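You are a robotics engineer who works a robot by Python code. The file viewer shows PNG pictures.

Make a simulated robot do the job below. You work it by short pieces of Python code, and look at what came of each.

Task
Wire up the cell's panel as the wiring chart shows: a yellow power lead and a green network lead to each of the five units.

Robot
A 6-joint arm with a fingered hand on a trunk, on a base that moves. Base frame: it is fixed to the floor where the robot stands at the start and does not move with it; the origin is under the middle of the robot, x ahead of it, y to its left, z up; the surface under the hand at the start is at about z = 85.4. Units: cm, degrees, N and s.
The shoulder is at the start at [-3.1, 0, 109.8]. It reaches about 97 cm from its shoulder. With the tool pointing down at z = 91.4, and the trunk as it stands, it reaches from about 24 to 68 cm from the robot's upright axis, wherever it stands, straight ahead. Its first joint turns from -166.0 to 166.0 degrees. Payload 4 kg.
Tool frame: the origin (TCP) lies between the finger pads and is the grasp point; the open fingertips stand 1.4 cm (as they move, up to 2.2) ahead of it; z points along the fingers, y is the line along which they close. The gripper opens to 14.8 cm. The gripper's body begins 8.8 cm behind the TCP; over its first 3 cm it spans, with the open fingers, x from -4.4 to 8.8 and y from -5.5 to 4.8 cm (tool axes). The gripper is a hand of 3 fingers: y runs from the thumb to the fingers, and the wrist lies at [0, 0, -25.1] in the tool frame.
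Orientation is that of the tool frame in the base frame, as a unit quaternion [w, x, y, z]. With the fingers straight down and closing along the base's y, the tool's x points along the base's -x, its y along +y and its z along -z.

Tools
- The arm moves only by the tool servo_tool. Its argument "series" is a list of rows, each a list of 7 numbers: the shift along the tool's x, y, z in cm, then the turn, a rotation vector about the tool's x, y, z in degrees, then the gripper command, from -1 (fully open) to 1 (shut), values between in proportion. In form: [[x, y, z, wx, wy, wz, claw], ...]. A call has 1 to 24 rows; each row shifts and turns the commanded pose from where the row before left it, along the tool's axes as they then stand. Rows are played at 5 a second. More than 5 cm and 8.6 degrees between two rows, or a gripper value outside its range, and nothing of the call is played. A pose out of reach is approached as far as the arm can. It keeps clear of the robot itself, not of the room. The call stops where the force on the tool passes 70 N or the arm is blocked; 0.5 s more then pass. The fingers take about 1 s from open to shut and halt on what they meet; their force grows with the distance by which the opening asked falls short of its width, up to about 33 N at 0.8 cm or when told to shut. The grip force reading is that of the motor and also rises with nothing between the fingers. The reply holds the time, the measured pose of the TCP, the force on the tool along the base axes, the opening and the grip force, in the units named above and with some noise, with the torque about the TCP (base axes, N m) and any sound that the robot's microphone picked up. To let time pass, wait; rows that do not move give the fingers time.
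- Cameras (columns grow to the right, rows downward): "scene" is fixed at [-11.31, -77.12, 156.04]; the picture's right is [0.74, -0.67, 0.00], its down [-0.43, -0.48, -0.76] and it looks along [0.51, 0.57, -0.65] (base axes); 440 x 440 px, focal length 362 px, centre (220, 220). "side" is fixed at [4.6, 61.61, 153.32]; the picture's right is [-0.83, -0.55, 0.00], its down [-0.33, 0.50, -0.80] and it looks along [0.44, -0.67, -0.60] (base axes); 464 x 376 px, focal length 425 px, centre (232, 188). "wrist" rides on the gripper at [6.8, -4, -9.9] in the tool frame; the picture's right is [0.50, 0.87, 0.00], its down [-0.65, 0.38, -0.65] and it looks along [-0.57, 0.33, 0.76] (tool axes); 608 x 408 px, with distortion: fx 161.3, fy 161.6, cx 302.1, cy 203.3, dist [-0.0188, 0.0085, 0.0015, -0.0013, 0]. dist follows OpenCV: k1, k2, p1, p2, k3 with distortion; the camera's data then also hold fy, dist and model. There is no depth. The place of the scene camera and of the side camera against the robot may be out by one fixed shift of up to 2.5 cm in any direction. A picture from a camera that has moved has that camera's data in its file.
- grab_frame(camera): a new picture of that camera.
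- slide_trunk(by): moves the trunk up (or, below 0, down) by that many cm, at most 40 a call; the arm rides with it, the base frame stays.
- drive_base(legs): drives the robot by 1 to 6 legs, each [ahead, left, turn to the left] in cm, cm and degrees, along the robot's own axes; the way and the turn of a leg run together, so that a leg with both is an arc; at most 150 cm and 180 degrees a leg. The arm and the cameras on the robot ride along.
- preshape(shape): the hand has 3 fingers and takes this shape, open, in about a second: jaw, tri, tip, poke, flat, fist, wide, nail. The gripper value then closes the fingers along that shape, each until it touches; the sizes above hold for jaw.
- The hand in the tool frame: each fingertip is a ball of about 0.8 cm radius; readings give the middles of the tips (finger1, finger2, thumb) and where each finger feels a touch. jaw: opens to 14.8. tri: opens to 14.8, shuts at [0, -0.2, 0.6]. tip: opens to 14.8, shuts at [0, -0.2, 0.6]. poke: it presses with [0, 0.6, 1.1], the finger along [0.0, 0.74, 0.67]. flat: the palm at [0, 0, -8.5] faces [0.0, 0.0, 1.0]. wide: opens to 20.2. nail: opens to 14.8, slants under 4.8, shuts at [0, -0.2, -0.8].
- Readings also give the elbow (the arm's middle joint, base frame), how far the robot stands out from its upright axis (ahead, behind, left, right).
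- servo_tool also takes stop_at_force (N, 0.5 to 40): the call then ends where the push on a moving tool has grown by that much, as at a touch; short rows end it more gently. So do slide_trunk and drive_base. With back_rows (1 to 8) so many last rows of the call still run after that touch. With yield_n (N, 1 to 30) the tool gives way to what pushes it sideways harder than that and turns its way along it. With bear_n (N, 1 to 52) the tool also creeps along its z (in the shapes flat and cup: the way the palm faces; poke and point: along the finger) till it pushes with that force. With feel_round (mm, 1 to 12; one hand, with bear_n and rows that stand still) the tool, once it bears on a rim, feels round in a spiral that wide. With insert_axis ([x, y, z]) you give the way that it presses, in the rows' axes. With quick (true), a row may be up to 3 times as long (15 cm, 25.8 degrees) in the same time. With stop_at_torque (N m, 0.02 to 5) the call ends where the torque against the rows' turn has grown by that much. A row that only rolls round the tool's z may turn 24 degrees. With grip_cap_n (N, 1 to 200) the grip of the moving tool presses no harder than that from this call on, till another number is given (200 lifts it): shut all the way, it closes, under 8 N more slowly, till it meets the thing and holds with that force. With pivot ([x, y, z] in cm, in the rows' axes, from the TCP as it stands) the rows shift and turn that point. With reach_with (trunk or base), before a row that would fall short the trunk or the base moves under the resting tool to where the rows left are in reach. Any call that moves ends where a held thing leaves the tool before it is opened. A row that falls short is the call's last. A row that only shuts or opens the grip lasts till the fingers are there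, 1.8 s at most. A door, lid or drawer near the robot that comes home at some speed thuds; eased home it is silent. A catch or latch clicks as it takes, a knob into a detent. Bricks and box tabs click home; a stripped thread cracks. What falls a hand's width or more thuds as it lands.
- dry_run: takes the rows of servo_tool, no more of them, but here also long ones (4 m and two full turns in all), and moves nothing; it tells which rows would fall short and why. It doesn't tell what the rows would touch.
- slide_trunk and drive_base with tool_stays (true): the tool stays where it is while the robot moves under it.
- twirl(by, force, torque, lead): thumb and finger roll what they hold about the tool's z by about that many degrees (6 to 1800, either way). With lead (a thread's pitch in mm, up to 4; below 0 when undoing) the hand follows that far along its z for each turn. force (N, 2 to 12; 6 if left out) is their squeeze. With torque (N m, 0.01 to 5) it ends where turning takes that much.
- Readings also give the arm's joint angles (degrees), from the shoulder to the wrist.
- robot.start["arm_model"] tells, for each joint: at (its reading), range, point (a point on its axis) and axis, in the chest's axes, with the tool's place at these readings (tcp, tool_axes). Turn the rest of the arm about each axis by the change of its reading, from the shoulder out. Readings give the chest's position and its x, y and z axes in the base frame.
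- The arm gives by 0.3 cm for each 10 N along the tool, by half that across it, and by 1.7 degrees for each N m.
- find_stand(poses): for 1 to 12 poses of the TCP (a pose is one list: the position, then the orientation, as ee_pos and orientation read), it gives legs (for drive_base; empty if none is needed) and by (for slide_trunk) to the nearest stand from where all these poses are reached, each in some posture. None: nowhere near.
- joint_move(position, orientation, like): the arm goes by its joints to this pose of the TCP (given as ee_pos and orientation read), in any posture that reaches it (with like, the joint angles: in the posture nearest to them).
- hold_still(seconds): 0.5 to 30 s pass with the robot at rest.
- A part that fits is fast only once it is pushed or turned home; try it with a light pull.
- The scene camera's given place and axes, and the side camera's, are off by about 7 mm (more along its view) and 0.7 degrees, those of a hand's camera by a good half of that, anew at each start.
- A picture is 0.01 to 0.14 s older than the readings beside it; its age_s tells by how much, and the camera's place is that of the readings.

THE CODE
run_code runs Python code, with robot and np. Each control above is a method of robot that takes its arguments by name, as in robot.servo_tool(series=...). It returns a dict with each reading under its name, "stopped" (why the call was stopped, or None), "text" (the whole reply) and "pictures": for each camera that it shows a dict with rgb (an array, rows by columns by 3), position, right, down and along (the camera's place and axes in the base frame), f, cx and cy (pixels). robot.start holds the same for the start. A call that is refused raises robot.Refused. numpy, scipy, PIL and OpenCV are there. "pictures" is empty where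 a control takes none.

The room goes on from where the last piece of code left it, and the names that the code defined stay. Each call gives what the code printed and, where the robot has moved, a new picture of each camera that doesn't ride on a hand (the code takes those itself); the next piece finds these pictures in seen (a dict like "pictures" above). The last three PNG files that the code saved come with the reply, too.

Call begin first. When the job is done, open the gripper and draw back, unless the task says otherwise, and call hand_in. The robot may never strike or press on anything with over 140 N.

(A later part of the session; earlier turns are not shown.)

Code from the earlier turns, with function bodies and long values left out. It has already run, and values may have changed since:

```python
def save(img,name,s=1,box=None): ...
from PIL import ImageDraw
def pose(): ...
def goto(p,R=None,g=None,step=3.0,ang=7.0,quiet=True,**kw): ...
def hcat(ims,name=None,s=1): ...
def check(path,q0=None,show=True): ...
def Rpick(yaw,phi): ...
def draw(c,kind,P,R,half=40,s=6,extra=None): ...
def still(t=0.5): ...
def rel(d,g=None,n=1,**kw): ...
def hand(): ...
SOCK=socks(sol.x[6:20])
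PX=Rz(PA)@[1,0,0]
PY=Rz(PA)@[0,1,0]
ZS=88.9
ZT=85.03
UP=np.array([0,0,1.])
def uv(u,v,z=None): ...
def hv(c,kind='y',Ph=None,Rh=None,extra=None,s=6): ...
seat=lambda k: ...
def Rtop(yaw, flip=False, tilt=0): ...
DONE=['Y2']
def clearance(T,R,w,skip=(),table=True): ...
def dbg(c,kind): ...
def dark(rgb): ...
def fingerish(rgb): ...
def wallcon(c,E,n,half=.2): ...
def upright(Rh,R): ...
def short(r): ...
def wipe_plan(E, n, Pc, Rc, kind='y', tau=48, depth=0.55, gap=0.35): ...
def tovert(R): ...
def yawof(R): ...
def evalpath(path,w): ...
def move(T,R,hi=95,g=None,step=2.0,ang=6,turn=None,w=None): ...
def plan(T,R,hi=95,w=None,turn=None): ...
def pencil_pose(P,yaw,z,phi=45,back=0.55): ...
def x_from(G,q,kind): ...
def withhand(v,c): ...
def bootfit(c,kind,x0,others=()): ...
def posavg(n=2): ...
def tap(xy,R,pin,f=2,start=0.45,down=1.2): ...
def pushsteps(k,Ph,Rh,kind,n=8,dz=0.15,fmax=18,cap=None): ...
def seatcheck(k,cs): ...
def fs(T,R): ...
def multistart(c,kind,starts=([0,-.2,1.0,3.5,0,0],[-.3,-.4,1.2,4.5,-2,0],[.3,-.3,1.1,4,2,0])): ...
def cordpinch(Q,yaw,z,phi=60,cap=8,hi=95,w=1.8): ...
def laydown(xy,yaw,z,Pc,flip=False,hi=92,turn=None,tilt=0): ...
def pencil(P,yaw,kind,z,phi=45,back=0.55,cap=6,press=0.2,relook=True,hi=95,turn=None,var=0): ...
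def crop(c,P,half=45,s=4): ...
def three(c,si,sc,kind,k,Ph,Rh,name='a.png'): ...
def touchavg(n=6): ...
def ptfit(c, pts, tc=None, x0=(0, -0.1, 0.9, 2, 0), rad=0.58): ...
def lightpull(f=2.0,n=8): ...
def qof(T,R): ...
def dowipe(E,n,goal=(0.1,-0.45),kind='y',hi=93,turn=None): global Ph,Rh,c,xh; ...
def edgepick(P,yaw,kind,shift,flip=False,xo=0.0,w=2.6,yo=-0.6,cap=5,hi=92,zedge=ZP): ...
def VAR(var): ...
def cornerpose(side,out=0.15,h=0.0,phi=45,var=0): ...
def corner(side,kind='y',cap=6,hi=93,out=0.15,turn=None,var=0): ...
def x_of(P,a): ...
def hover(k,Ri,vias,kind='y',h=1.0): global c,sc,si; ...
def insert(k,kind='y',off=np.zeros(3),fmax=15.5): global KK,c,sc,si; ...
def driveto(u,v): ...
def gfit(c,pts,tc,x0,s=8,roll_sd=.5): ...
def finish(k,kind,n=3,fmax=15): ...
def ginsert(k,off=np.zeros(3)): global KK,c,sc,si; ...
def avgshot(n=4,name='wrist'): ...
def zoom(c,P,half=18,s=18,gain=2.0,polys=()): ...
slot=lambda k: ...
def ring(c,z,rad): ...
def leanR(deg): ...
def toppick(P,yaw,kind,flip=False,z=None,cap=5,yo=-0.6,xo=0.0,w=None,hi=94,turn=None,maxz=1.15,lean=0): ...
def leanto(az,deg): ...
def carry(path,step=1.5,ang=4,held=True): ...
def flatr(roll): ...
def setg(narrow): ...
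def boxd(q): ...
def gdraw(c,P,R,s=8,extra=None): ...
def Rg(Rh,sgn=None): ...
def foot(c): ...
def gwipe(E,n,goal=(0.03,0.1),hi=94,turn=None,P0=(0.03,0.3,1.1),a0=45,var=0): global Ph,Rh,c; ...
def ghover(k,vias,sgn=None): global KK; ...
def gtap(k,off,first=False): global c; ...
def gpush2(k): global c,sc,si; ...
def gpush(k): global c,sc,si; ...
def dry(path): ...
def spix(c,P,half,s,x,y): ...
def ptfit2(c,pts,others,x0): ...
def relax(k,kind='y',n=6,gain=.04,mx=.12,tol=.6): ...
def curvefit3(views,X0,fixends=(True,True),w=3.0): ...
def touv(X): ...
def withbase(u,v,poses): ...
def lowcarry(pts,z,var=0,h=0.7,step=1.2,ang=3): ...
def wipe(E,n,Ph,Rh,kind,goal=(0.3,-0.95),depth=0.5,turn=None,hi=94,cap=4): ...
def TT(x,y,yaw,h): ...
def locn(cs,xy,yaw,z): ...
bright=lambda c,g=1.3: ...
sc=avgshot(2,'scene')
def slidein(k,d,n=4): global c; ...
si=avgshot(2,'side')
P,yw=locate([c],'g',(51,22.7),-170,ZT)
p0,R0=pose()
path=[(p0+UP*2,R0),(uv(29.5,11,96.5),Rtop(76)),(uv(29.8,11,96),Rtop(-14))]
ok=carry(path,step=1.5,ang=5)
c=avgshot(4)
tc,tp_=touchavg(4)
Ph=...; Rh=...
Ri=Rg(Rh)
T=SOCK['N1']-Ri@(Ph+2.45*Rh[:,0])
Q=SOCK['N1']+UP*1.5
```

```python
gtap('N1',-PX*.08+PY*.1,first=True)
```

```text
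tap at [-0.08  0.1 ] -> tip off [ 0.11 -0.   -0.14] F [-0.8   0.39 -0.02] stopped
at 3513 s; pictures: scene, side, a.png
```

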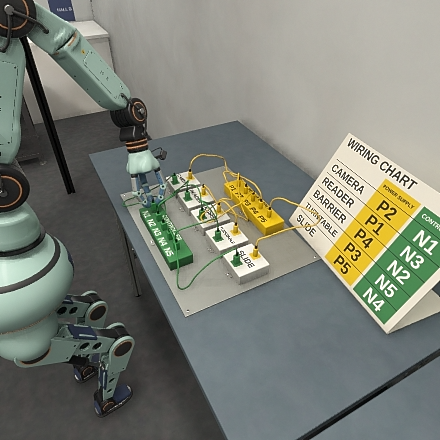

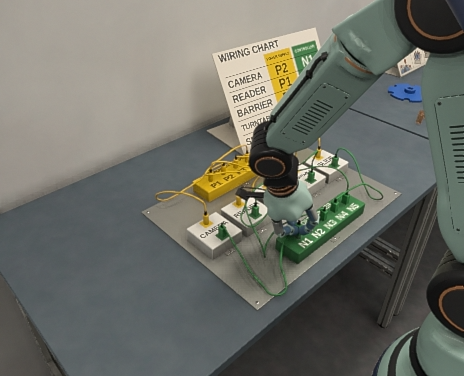

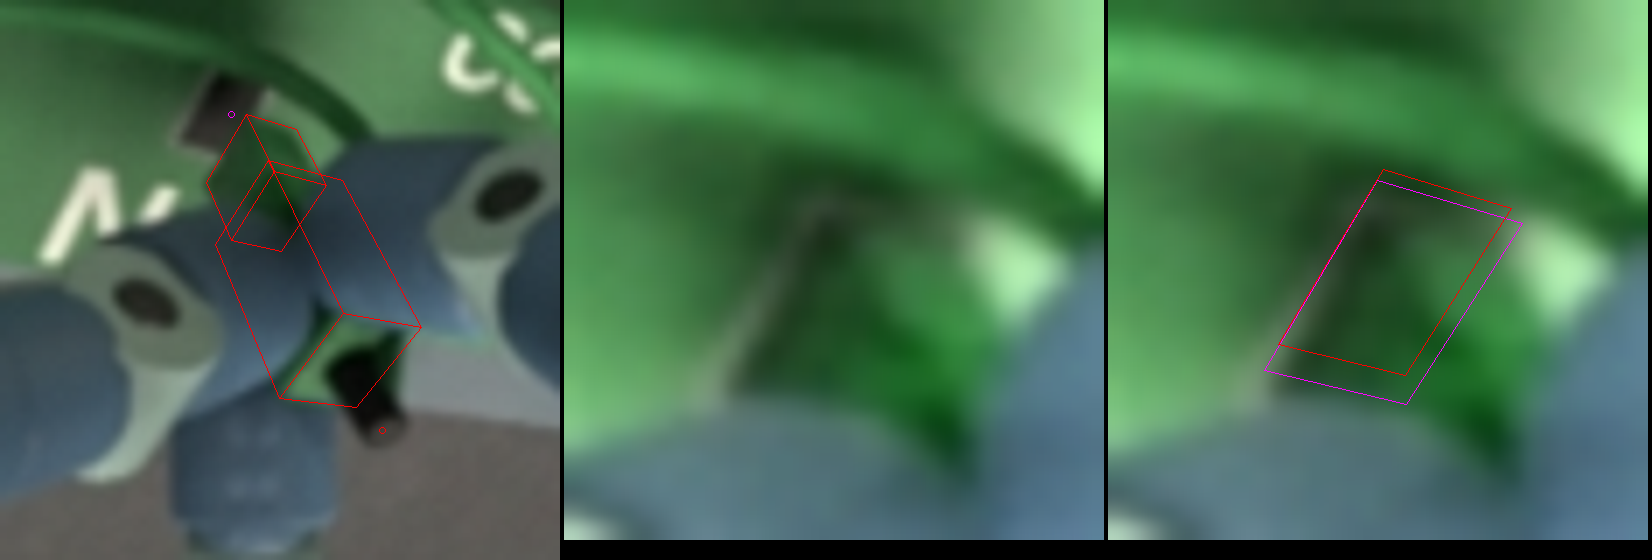

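```python
h=pushsteps('N1',Ph,Rh,'g',n=5,dz=.2,fmax=6.5,cap=8);c=avgshot(4);si=avgshot(2,'side');sc=avgshot(2,'scene');print(h)
hcat([zoom(c,SOCK['N1'],22,12,2.2),zoom(si,SOCK['N1'],16,16,1.8),zoom(sc,SOCK['N1'],16,16,1.5)],'a.png')
```

```text
tip [ 0.02  0.02 -0.27] F [-0.53 -0.16  3.4 ] gf 7.9 tips [ 1.31  0.4   0.48 -1.34  0.39  0.52  0.03 -0.35  0.24] []
tip [ 0.07  0.21 -0.39] F [-0.84  0.42  5.1 ] gf 7.7 tips [ 1.31  0.4   0.48 -1.34  0.39  0.52  0.03 -0.35  0.24] []
tip [ 0.03 -0.02 -0.58] F [-1.64  0.07  5.23] gf 7.8 tips [ 1.31  0.4   0.48 -1.34  0.39  0.52  0.03 -0.35  0.24] []
tip [ 0.12  0.15 -0.76] F [-1.13  1.28  7.9 ] gf 8.2 tips [ 1.31  0.4   0.48 -1.26  0.44  0.47  0.03 -0.35  0.24] []
[]
at 3518 s; pictures: scene, side, a.png
```

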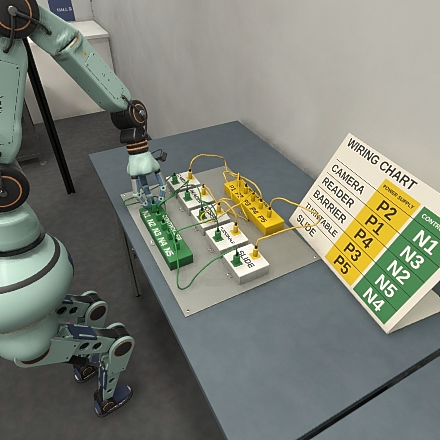

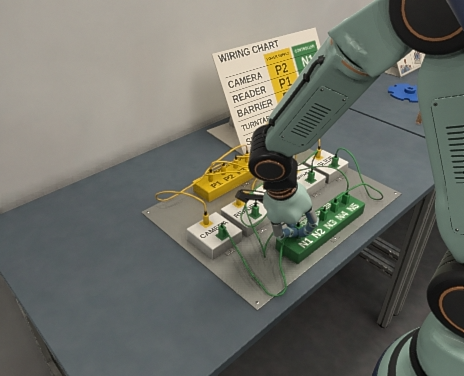

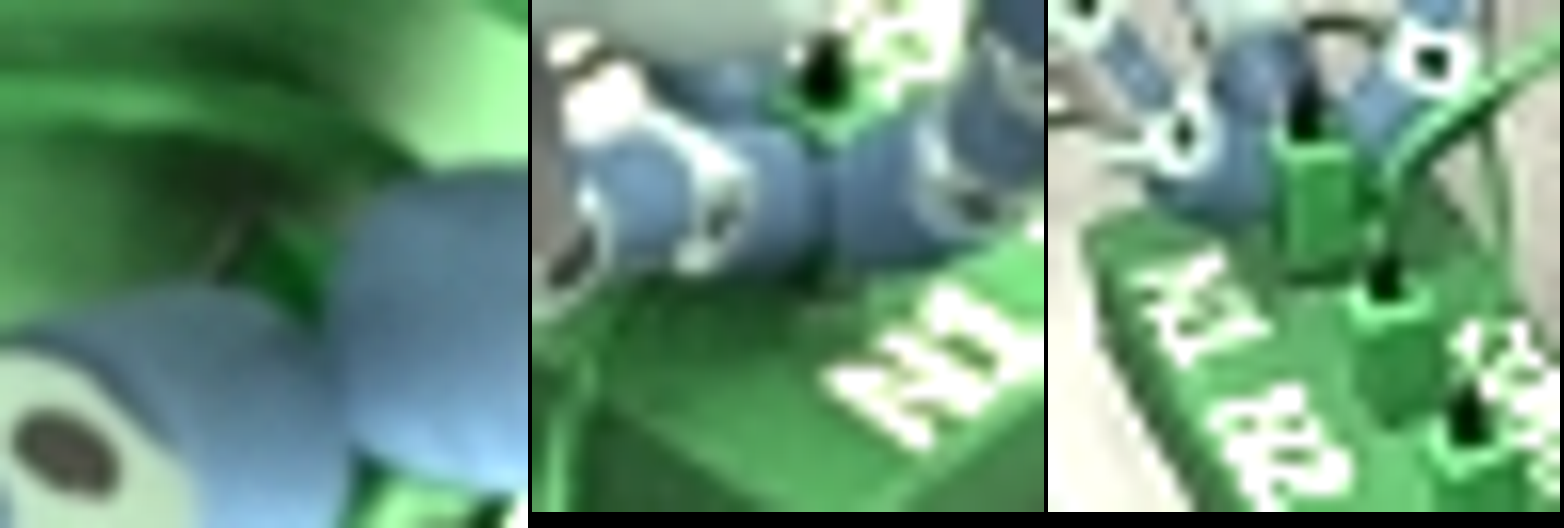

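```python
print(gpush2('N1'));save(c['rgb'],'c.png',2)
```

```text
tip [ 0.09  0.2  -0.96] F [-0.33  1.5   9.27] gf 11.9 tips [ 1.31  0.4   0.48 -1.15  0.32  0.41 -0.04 -0.32  0.1 ] []
tip [-0.03  0.36 -1.04] F [-0.06  0.69 10.63] gf 11.6 tips [ 1.31  0.4   0.48 -1.15  0.32  0.41 -0.04 -0.32  0.1 ] []
tip [-0.08  0.19 -1.25] F [-0.38  0.89  9.09] gf 12.3 tips [ 1.31  0.4   0.48 -1.15  0.32  0.41 -0.04 -0.32  0.1 ] ['heard: snap']
tip [ 0.09  0.18 -1.4 ] F [-0.36  0.79  9.92] gf 12.0 tips [ 1.31  0.4   0.48 -1.15  0.32  0.41 -0.04 -0.32  0.1 ] []
tip [-0.12  0.12 -1.34] F [-0.96  1.48 14.33] gf 12.2 tips [ 1.32  0.5   0.54 -1.15  0.32  0.41  0.06 -0.24  0.16] []
tip [-0.12  0.12 -1.38] F [-1.68  2.2  16.62] gf 12.6 tips [ 1.32  0.5   0.54 -1.15  0.32  0.41  0.06 -0.24  0.16] []
pull F [-1.1, 0.3, -2.59] after 3 steps
True
at 3533 s; pictures: scene, side, a.png, c.png
```

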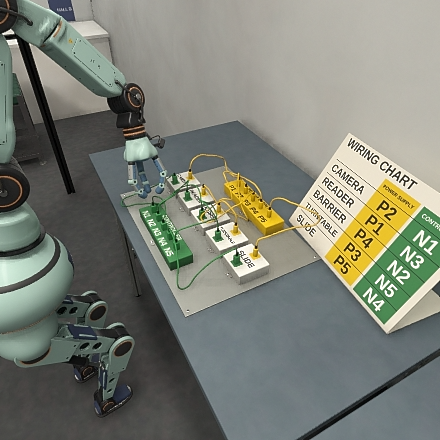

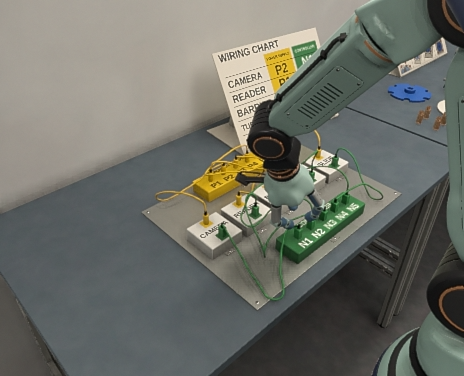

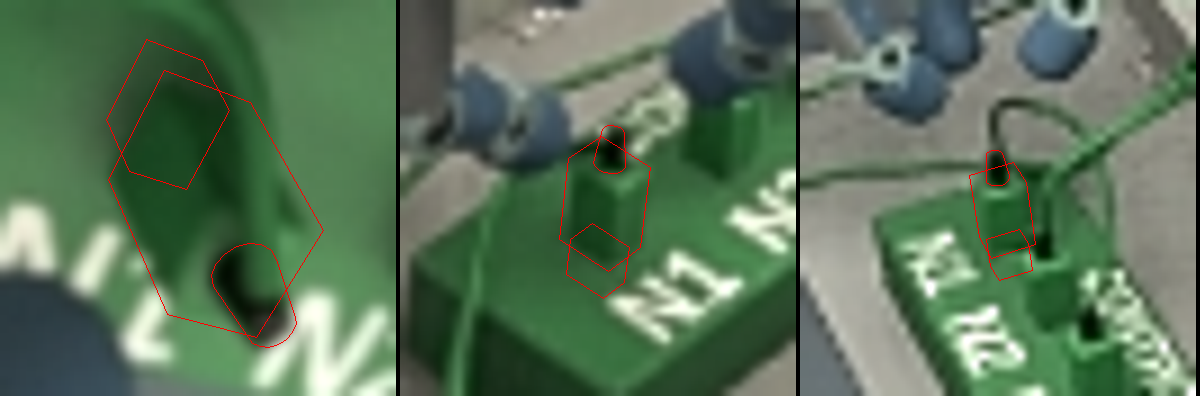

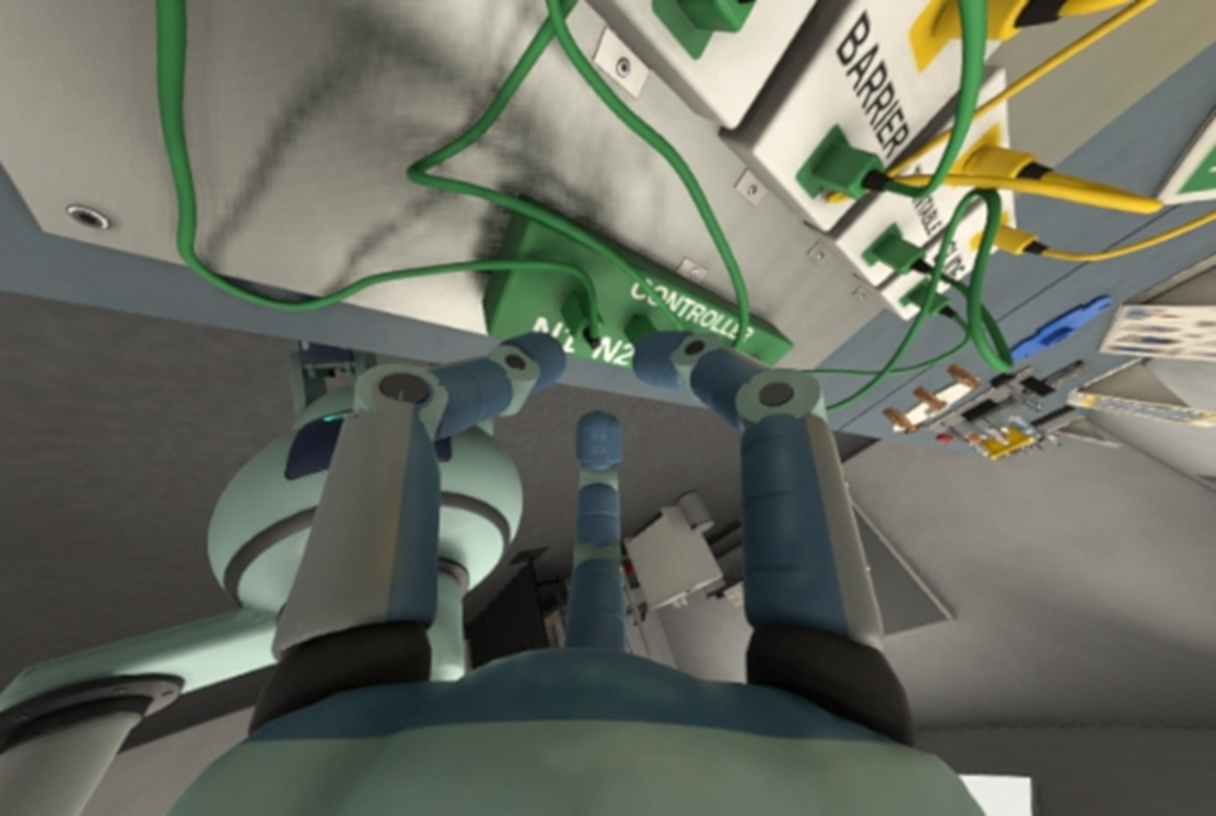

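```python
r=rel(UP*10,None,5,stop_at_force=3);hand()
goto(np.array([38,24,112.]),Rtop(60),g=-1,step=3,ang=6);still()
si=avgshot(6,'side');sc=avgshot(6,'scene');print(sorted(DONE),len(DONE))
def sheet(cam,name,half=14,s=12):
    rows=[]
    for L in 'YPGN':
        ims=[]
        for i in range(1,6):
            k=L+str(i);P_,R_=seat(k);I=draw(cam,'y' if L in 'YP' else 'g',P_,R_,half,s);ImageDraw.Draw(I).text((3,3),k,fill=(255,0,255));ims.append(np.array(I))
        rows.append(hcat(ims))
    save(np.vstack(rows),name,1)
sheet(si,'a.png');sheet(sc,'b.png');hcat([si['rgb'],sc['rgb']],'c.png',2)
```

```text
tips [[2.0, 1.18, 0.56], [-2.05, 1.09, 0.58], [-0.04, -2.37, 0.61]] w 3.09 gf 0.1 F [-0.2, -1.1, -0.5] {} None
['G1', 'G2', 'G3', 'G4', 'G5', 'N1', 'N2', 'N3', 'N4', 'N5', 'P1', 'P2', 'P3', 'P4', 'P5', 'Y1', 'Y2', 'Y3', 'Y4', 'Y5'] 20
at 3541 s; pictures: scene, side, a.png, b.png, c.png
```

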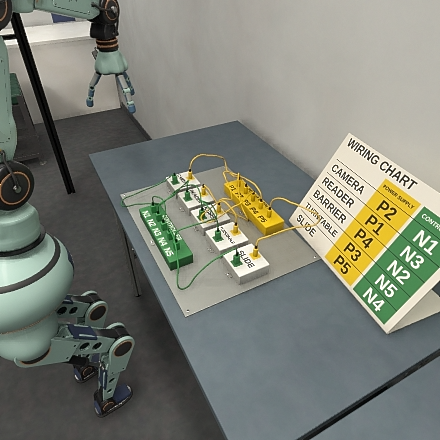

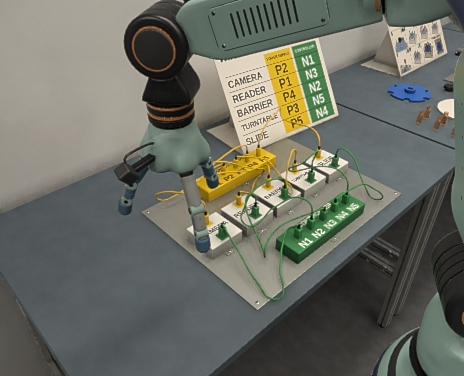

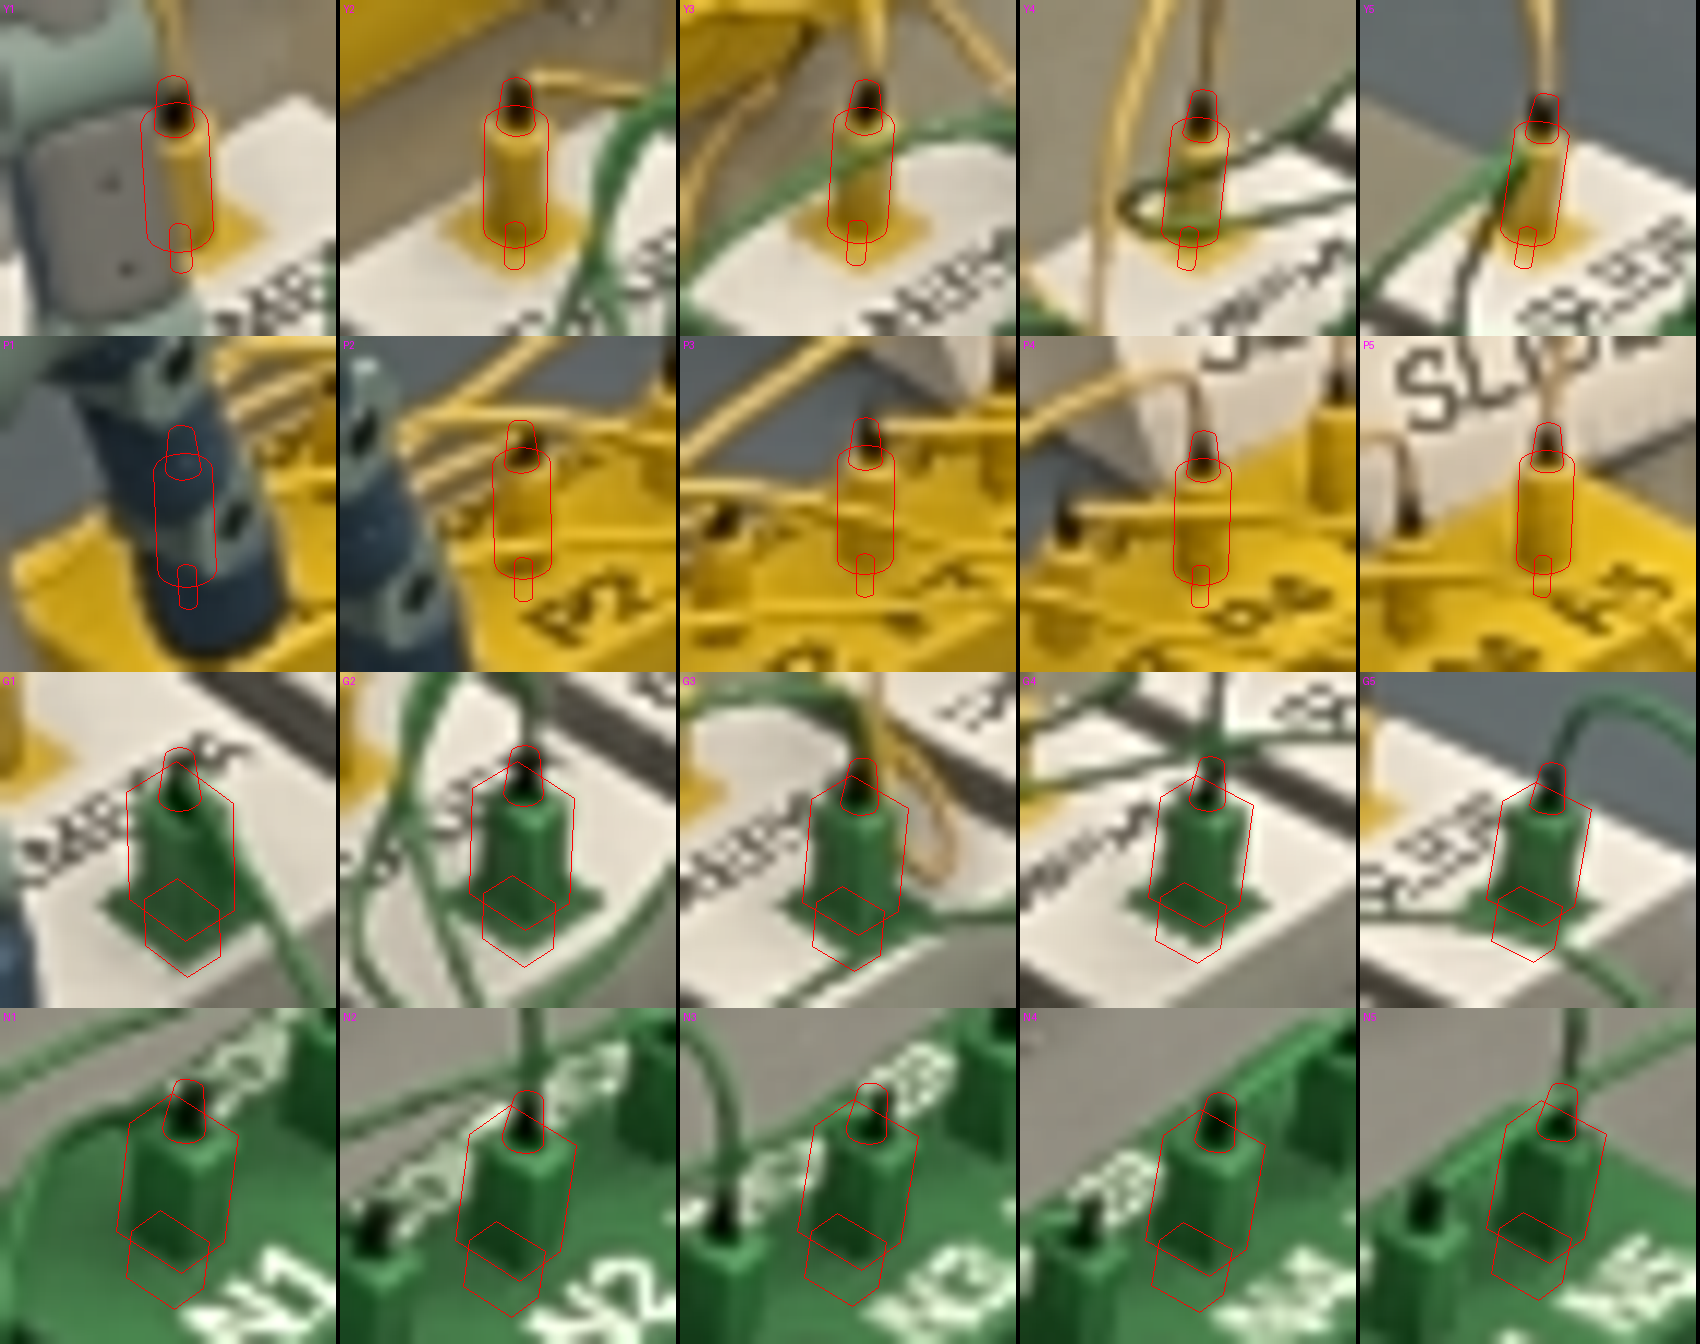

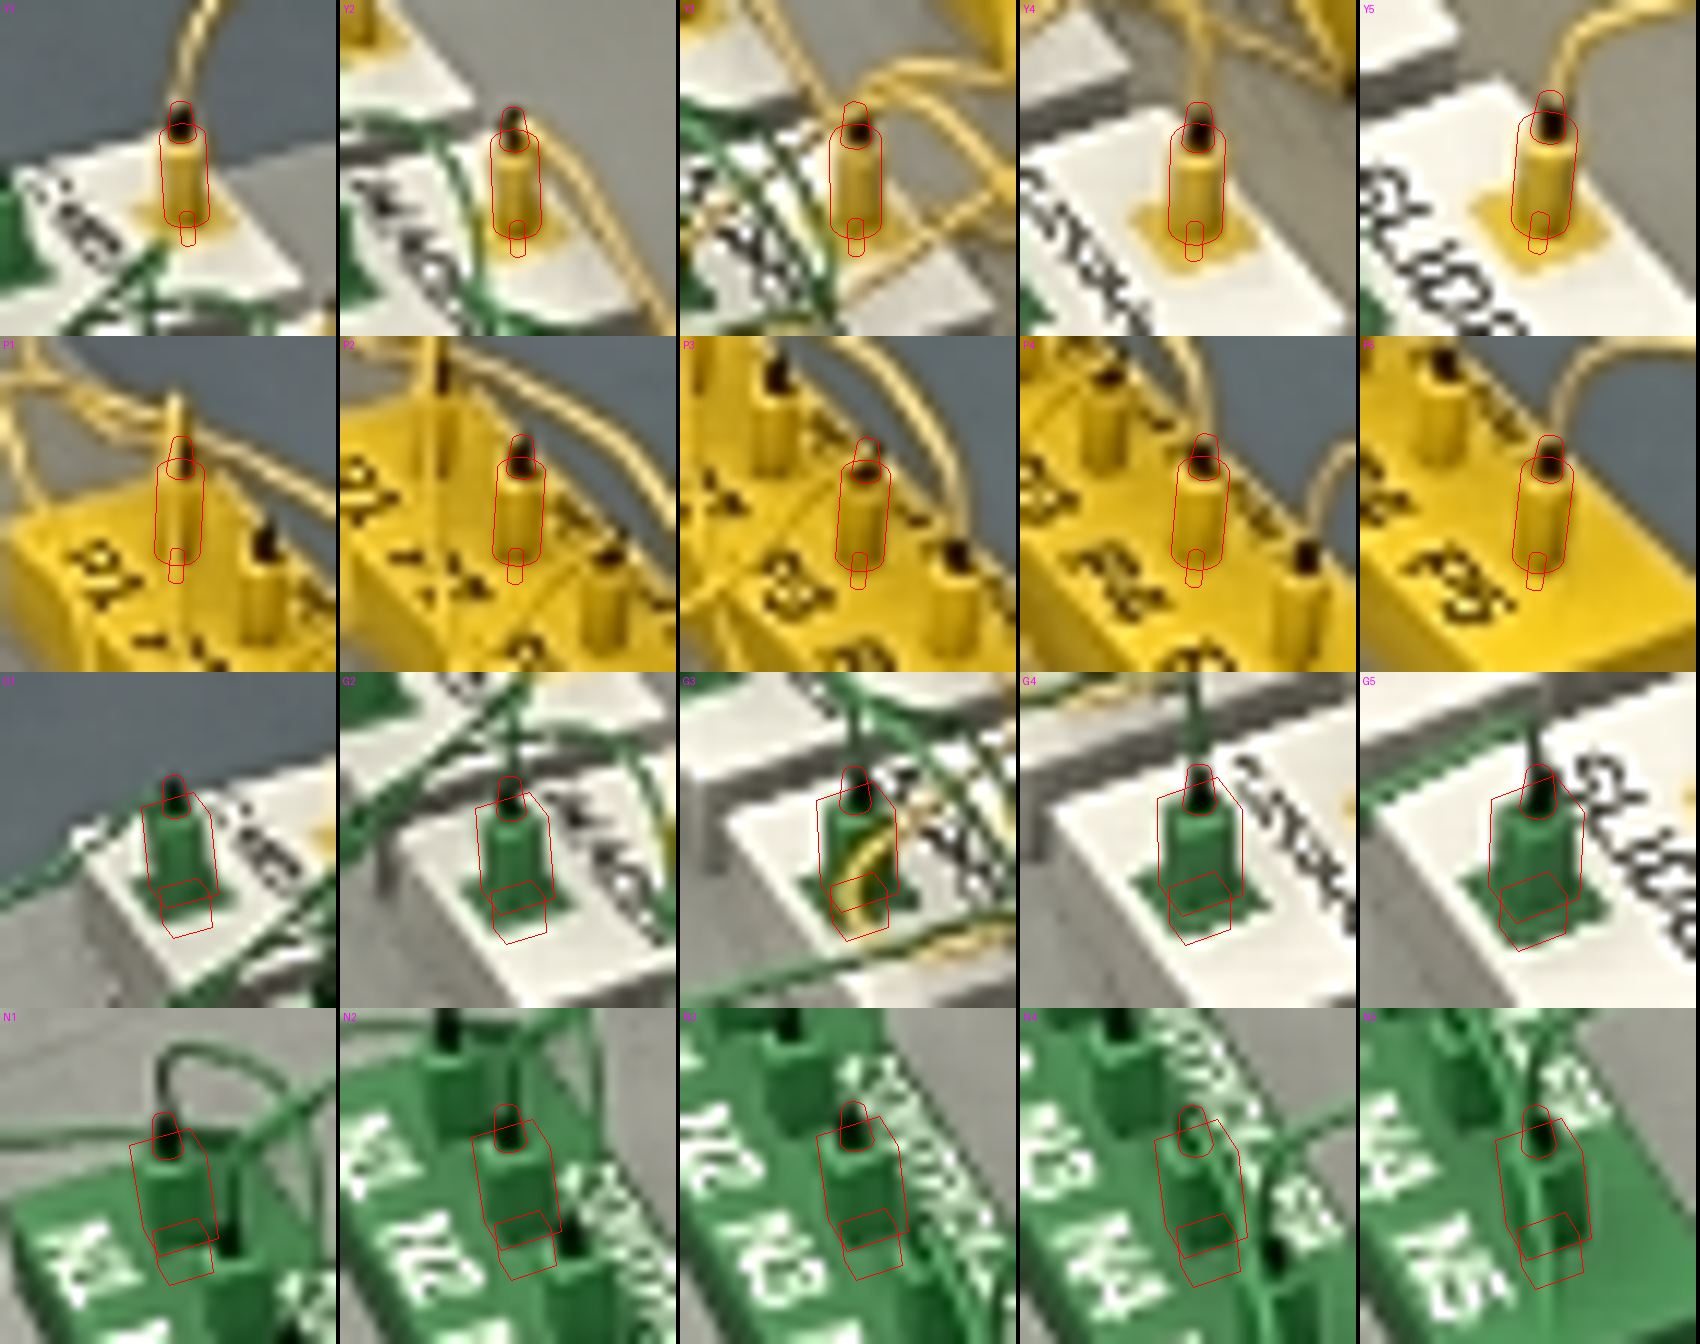

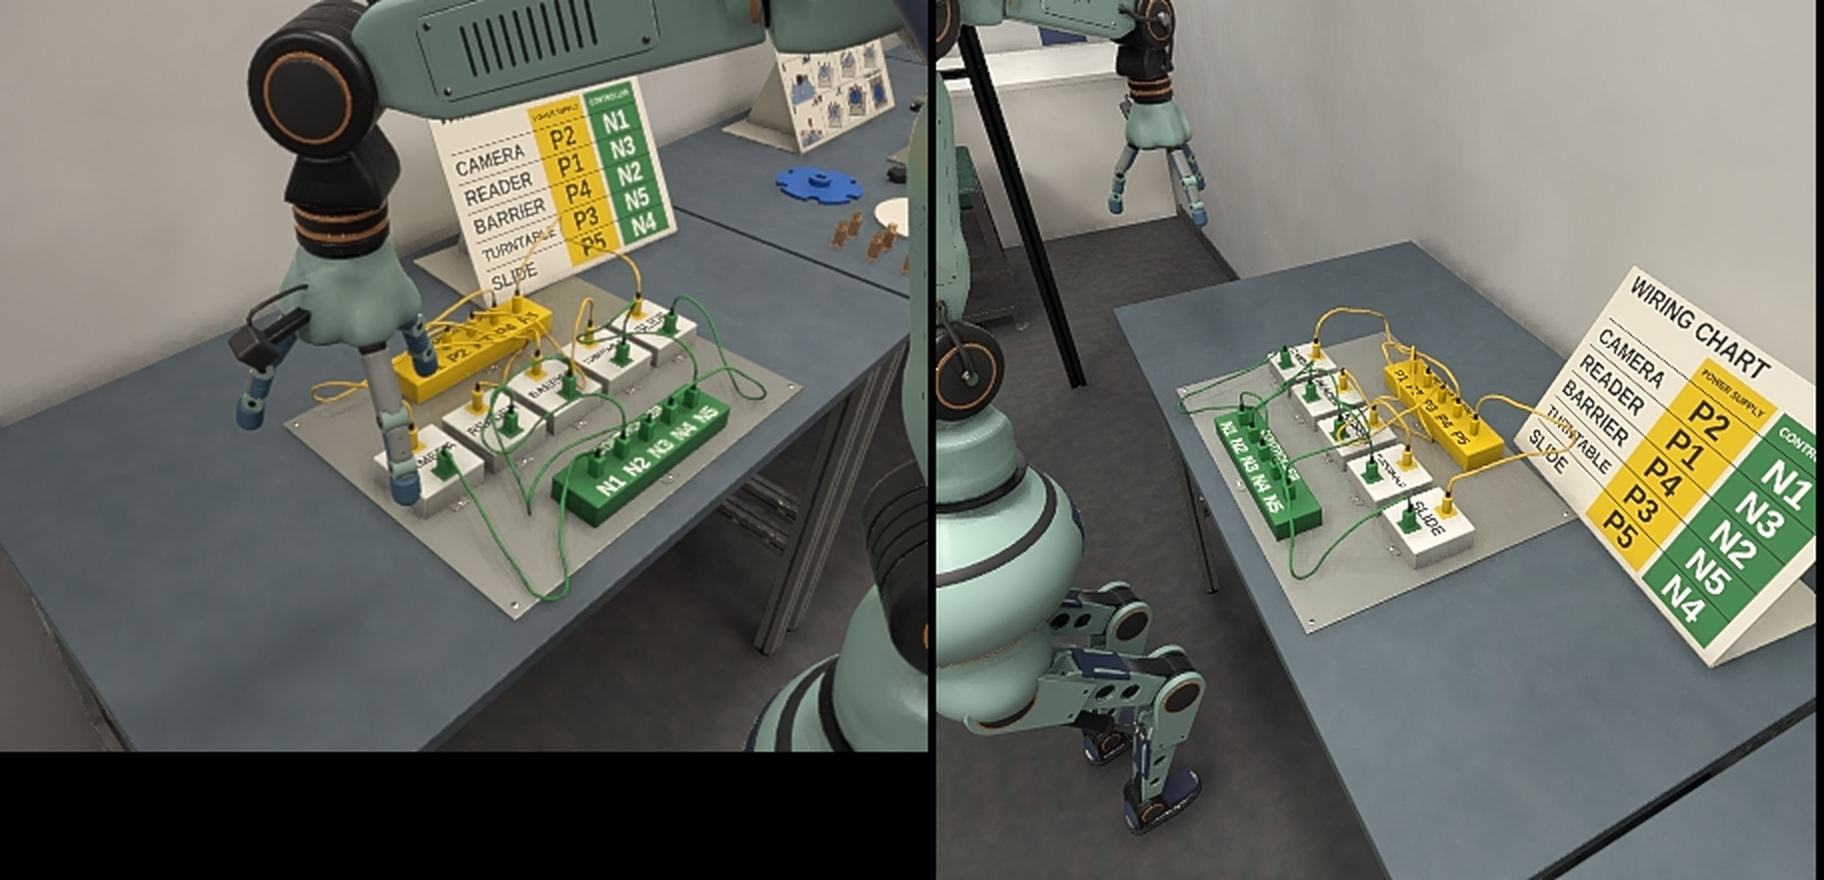

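```python
from PIL import Image
r = robot.hold_still(seconds=2.0)
print(r["text"])
for c in ["scene","side","wrist"]:
    p = robot.grab_frame(camera=c)["pictures"][c]
    im = Image.fromarray(np.asarray(p["rgb"]).astype(np.uint8))
    im = im.resize((im.width*2, im.height*2), Image.LANCZOS)
    im.save(f"final_{c}.png")
```

```text
time: 3542.6
ee_pos: [38.22, 24.13, 112.17]
orientation: [0.001, 0.867, 0.498, 0.001]
contact_force: [0.2, 0.8, 0.5]
mean force: [-0.11, 0.09, 0.0]
torque: [0.01, 0.02, 0.02]
grip_width: 14.74
gripper_force: 0.1
shape: tip
fingertips: [[7.14, 4.08, 0.63], [-7.11, 4.06, 0.62], [-0.01, -8.17, 0.64]]
joint angles: [-21.5, -0.5, 0.0, 99.1, -3.8, 72.5, 52.4]
elbow: [6.4, 11.49, 143.84]
trunk travel left (down, up): [-22.9, 8.8]
robot x, y, heading: [0.48, 10.24, -0.1]
stands out: [46.0, 30.1, 35.4, 26.0]
chest position: [-5.8, 10.37, 108.06]
chest axes: [[0.986, -0.0039, -0.1668], [0.004, 1.0, 0.0], [0.1668, -0.0007, 0.986]]
at 3543 s; pictures: scene, side, final_scene.png, final_side.png, final_wrist.png
```

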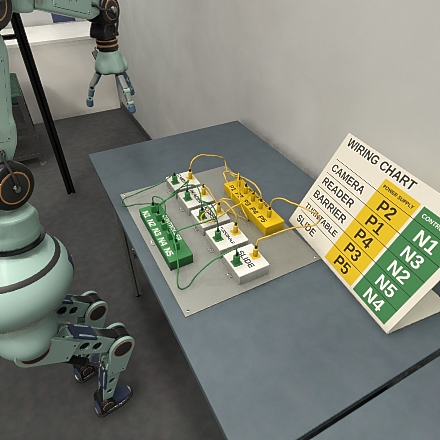

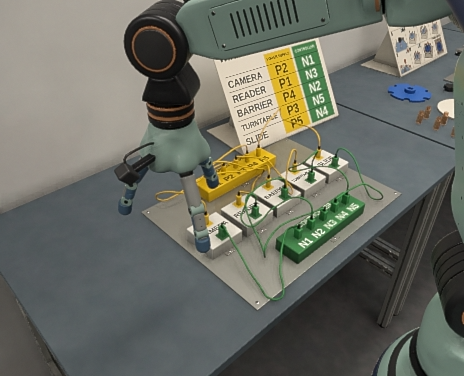

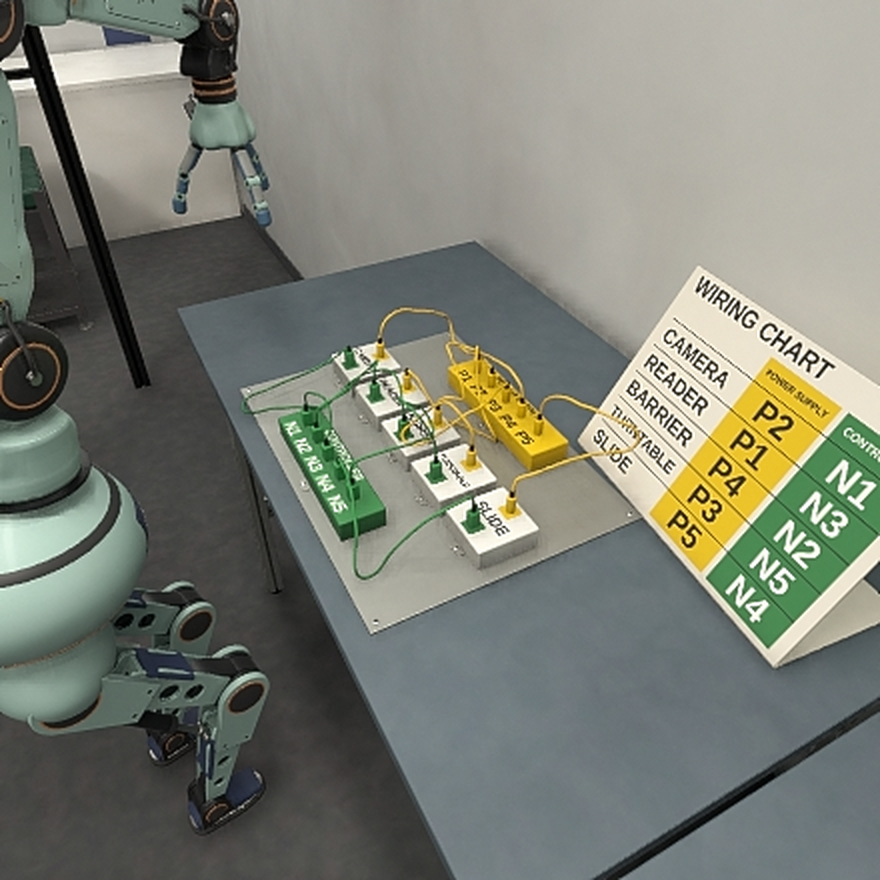

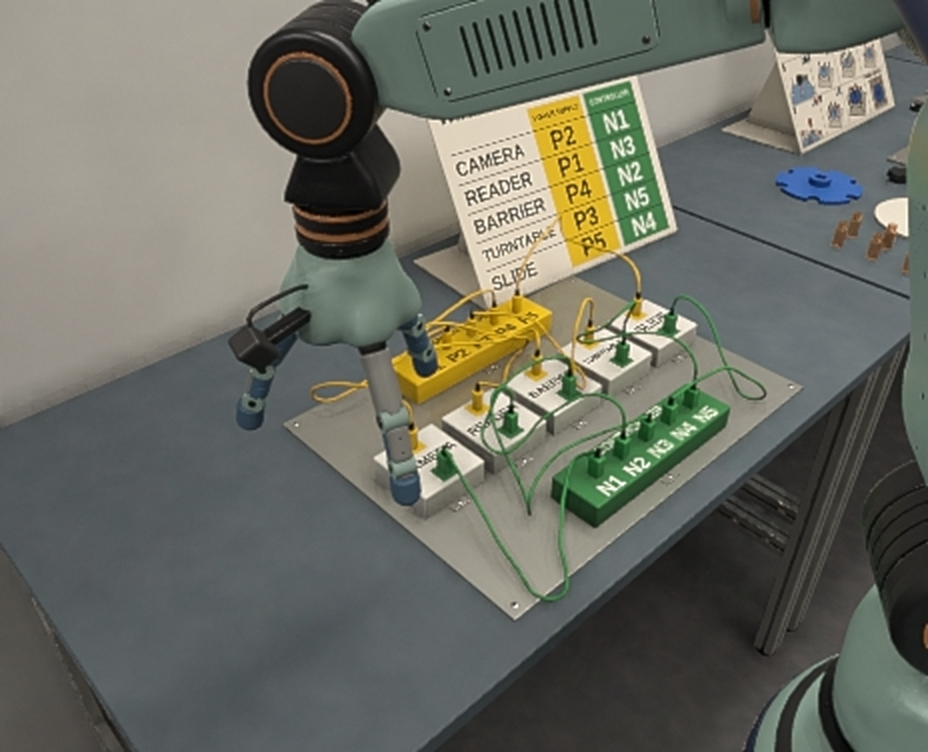

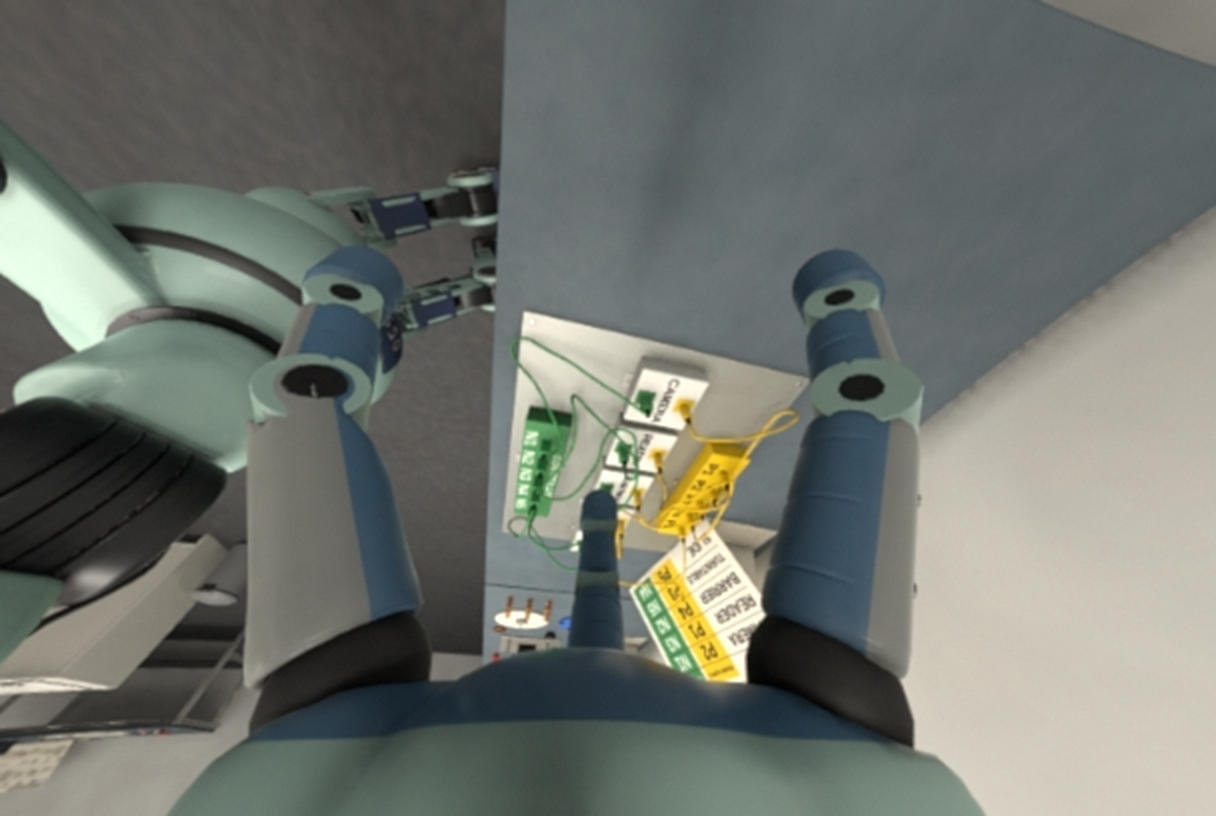

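Request:
hand_in()

```text
Handed in.
```

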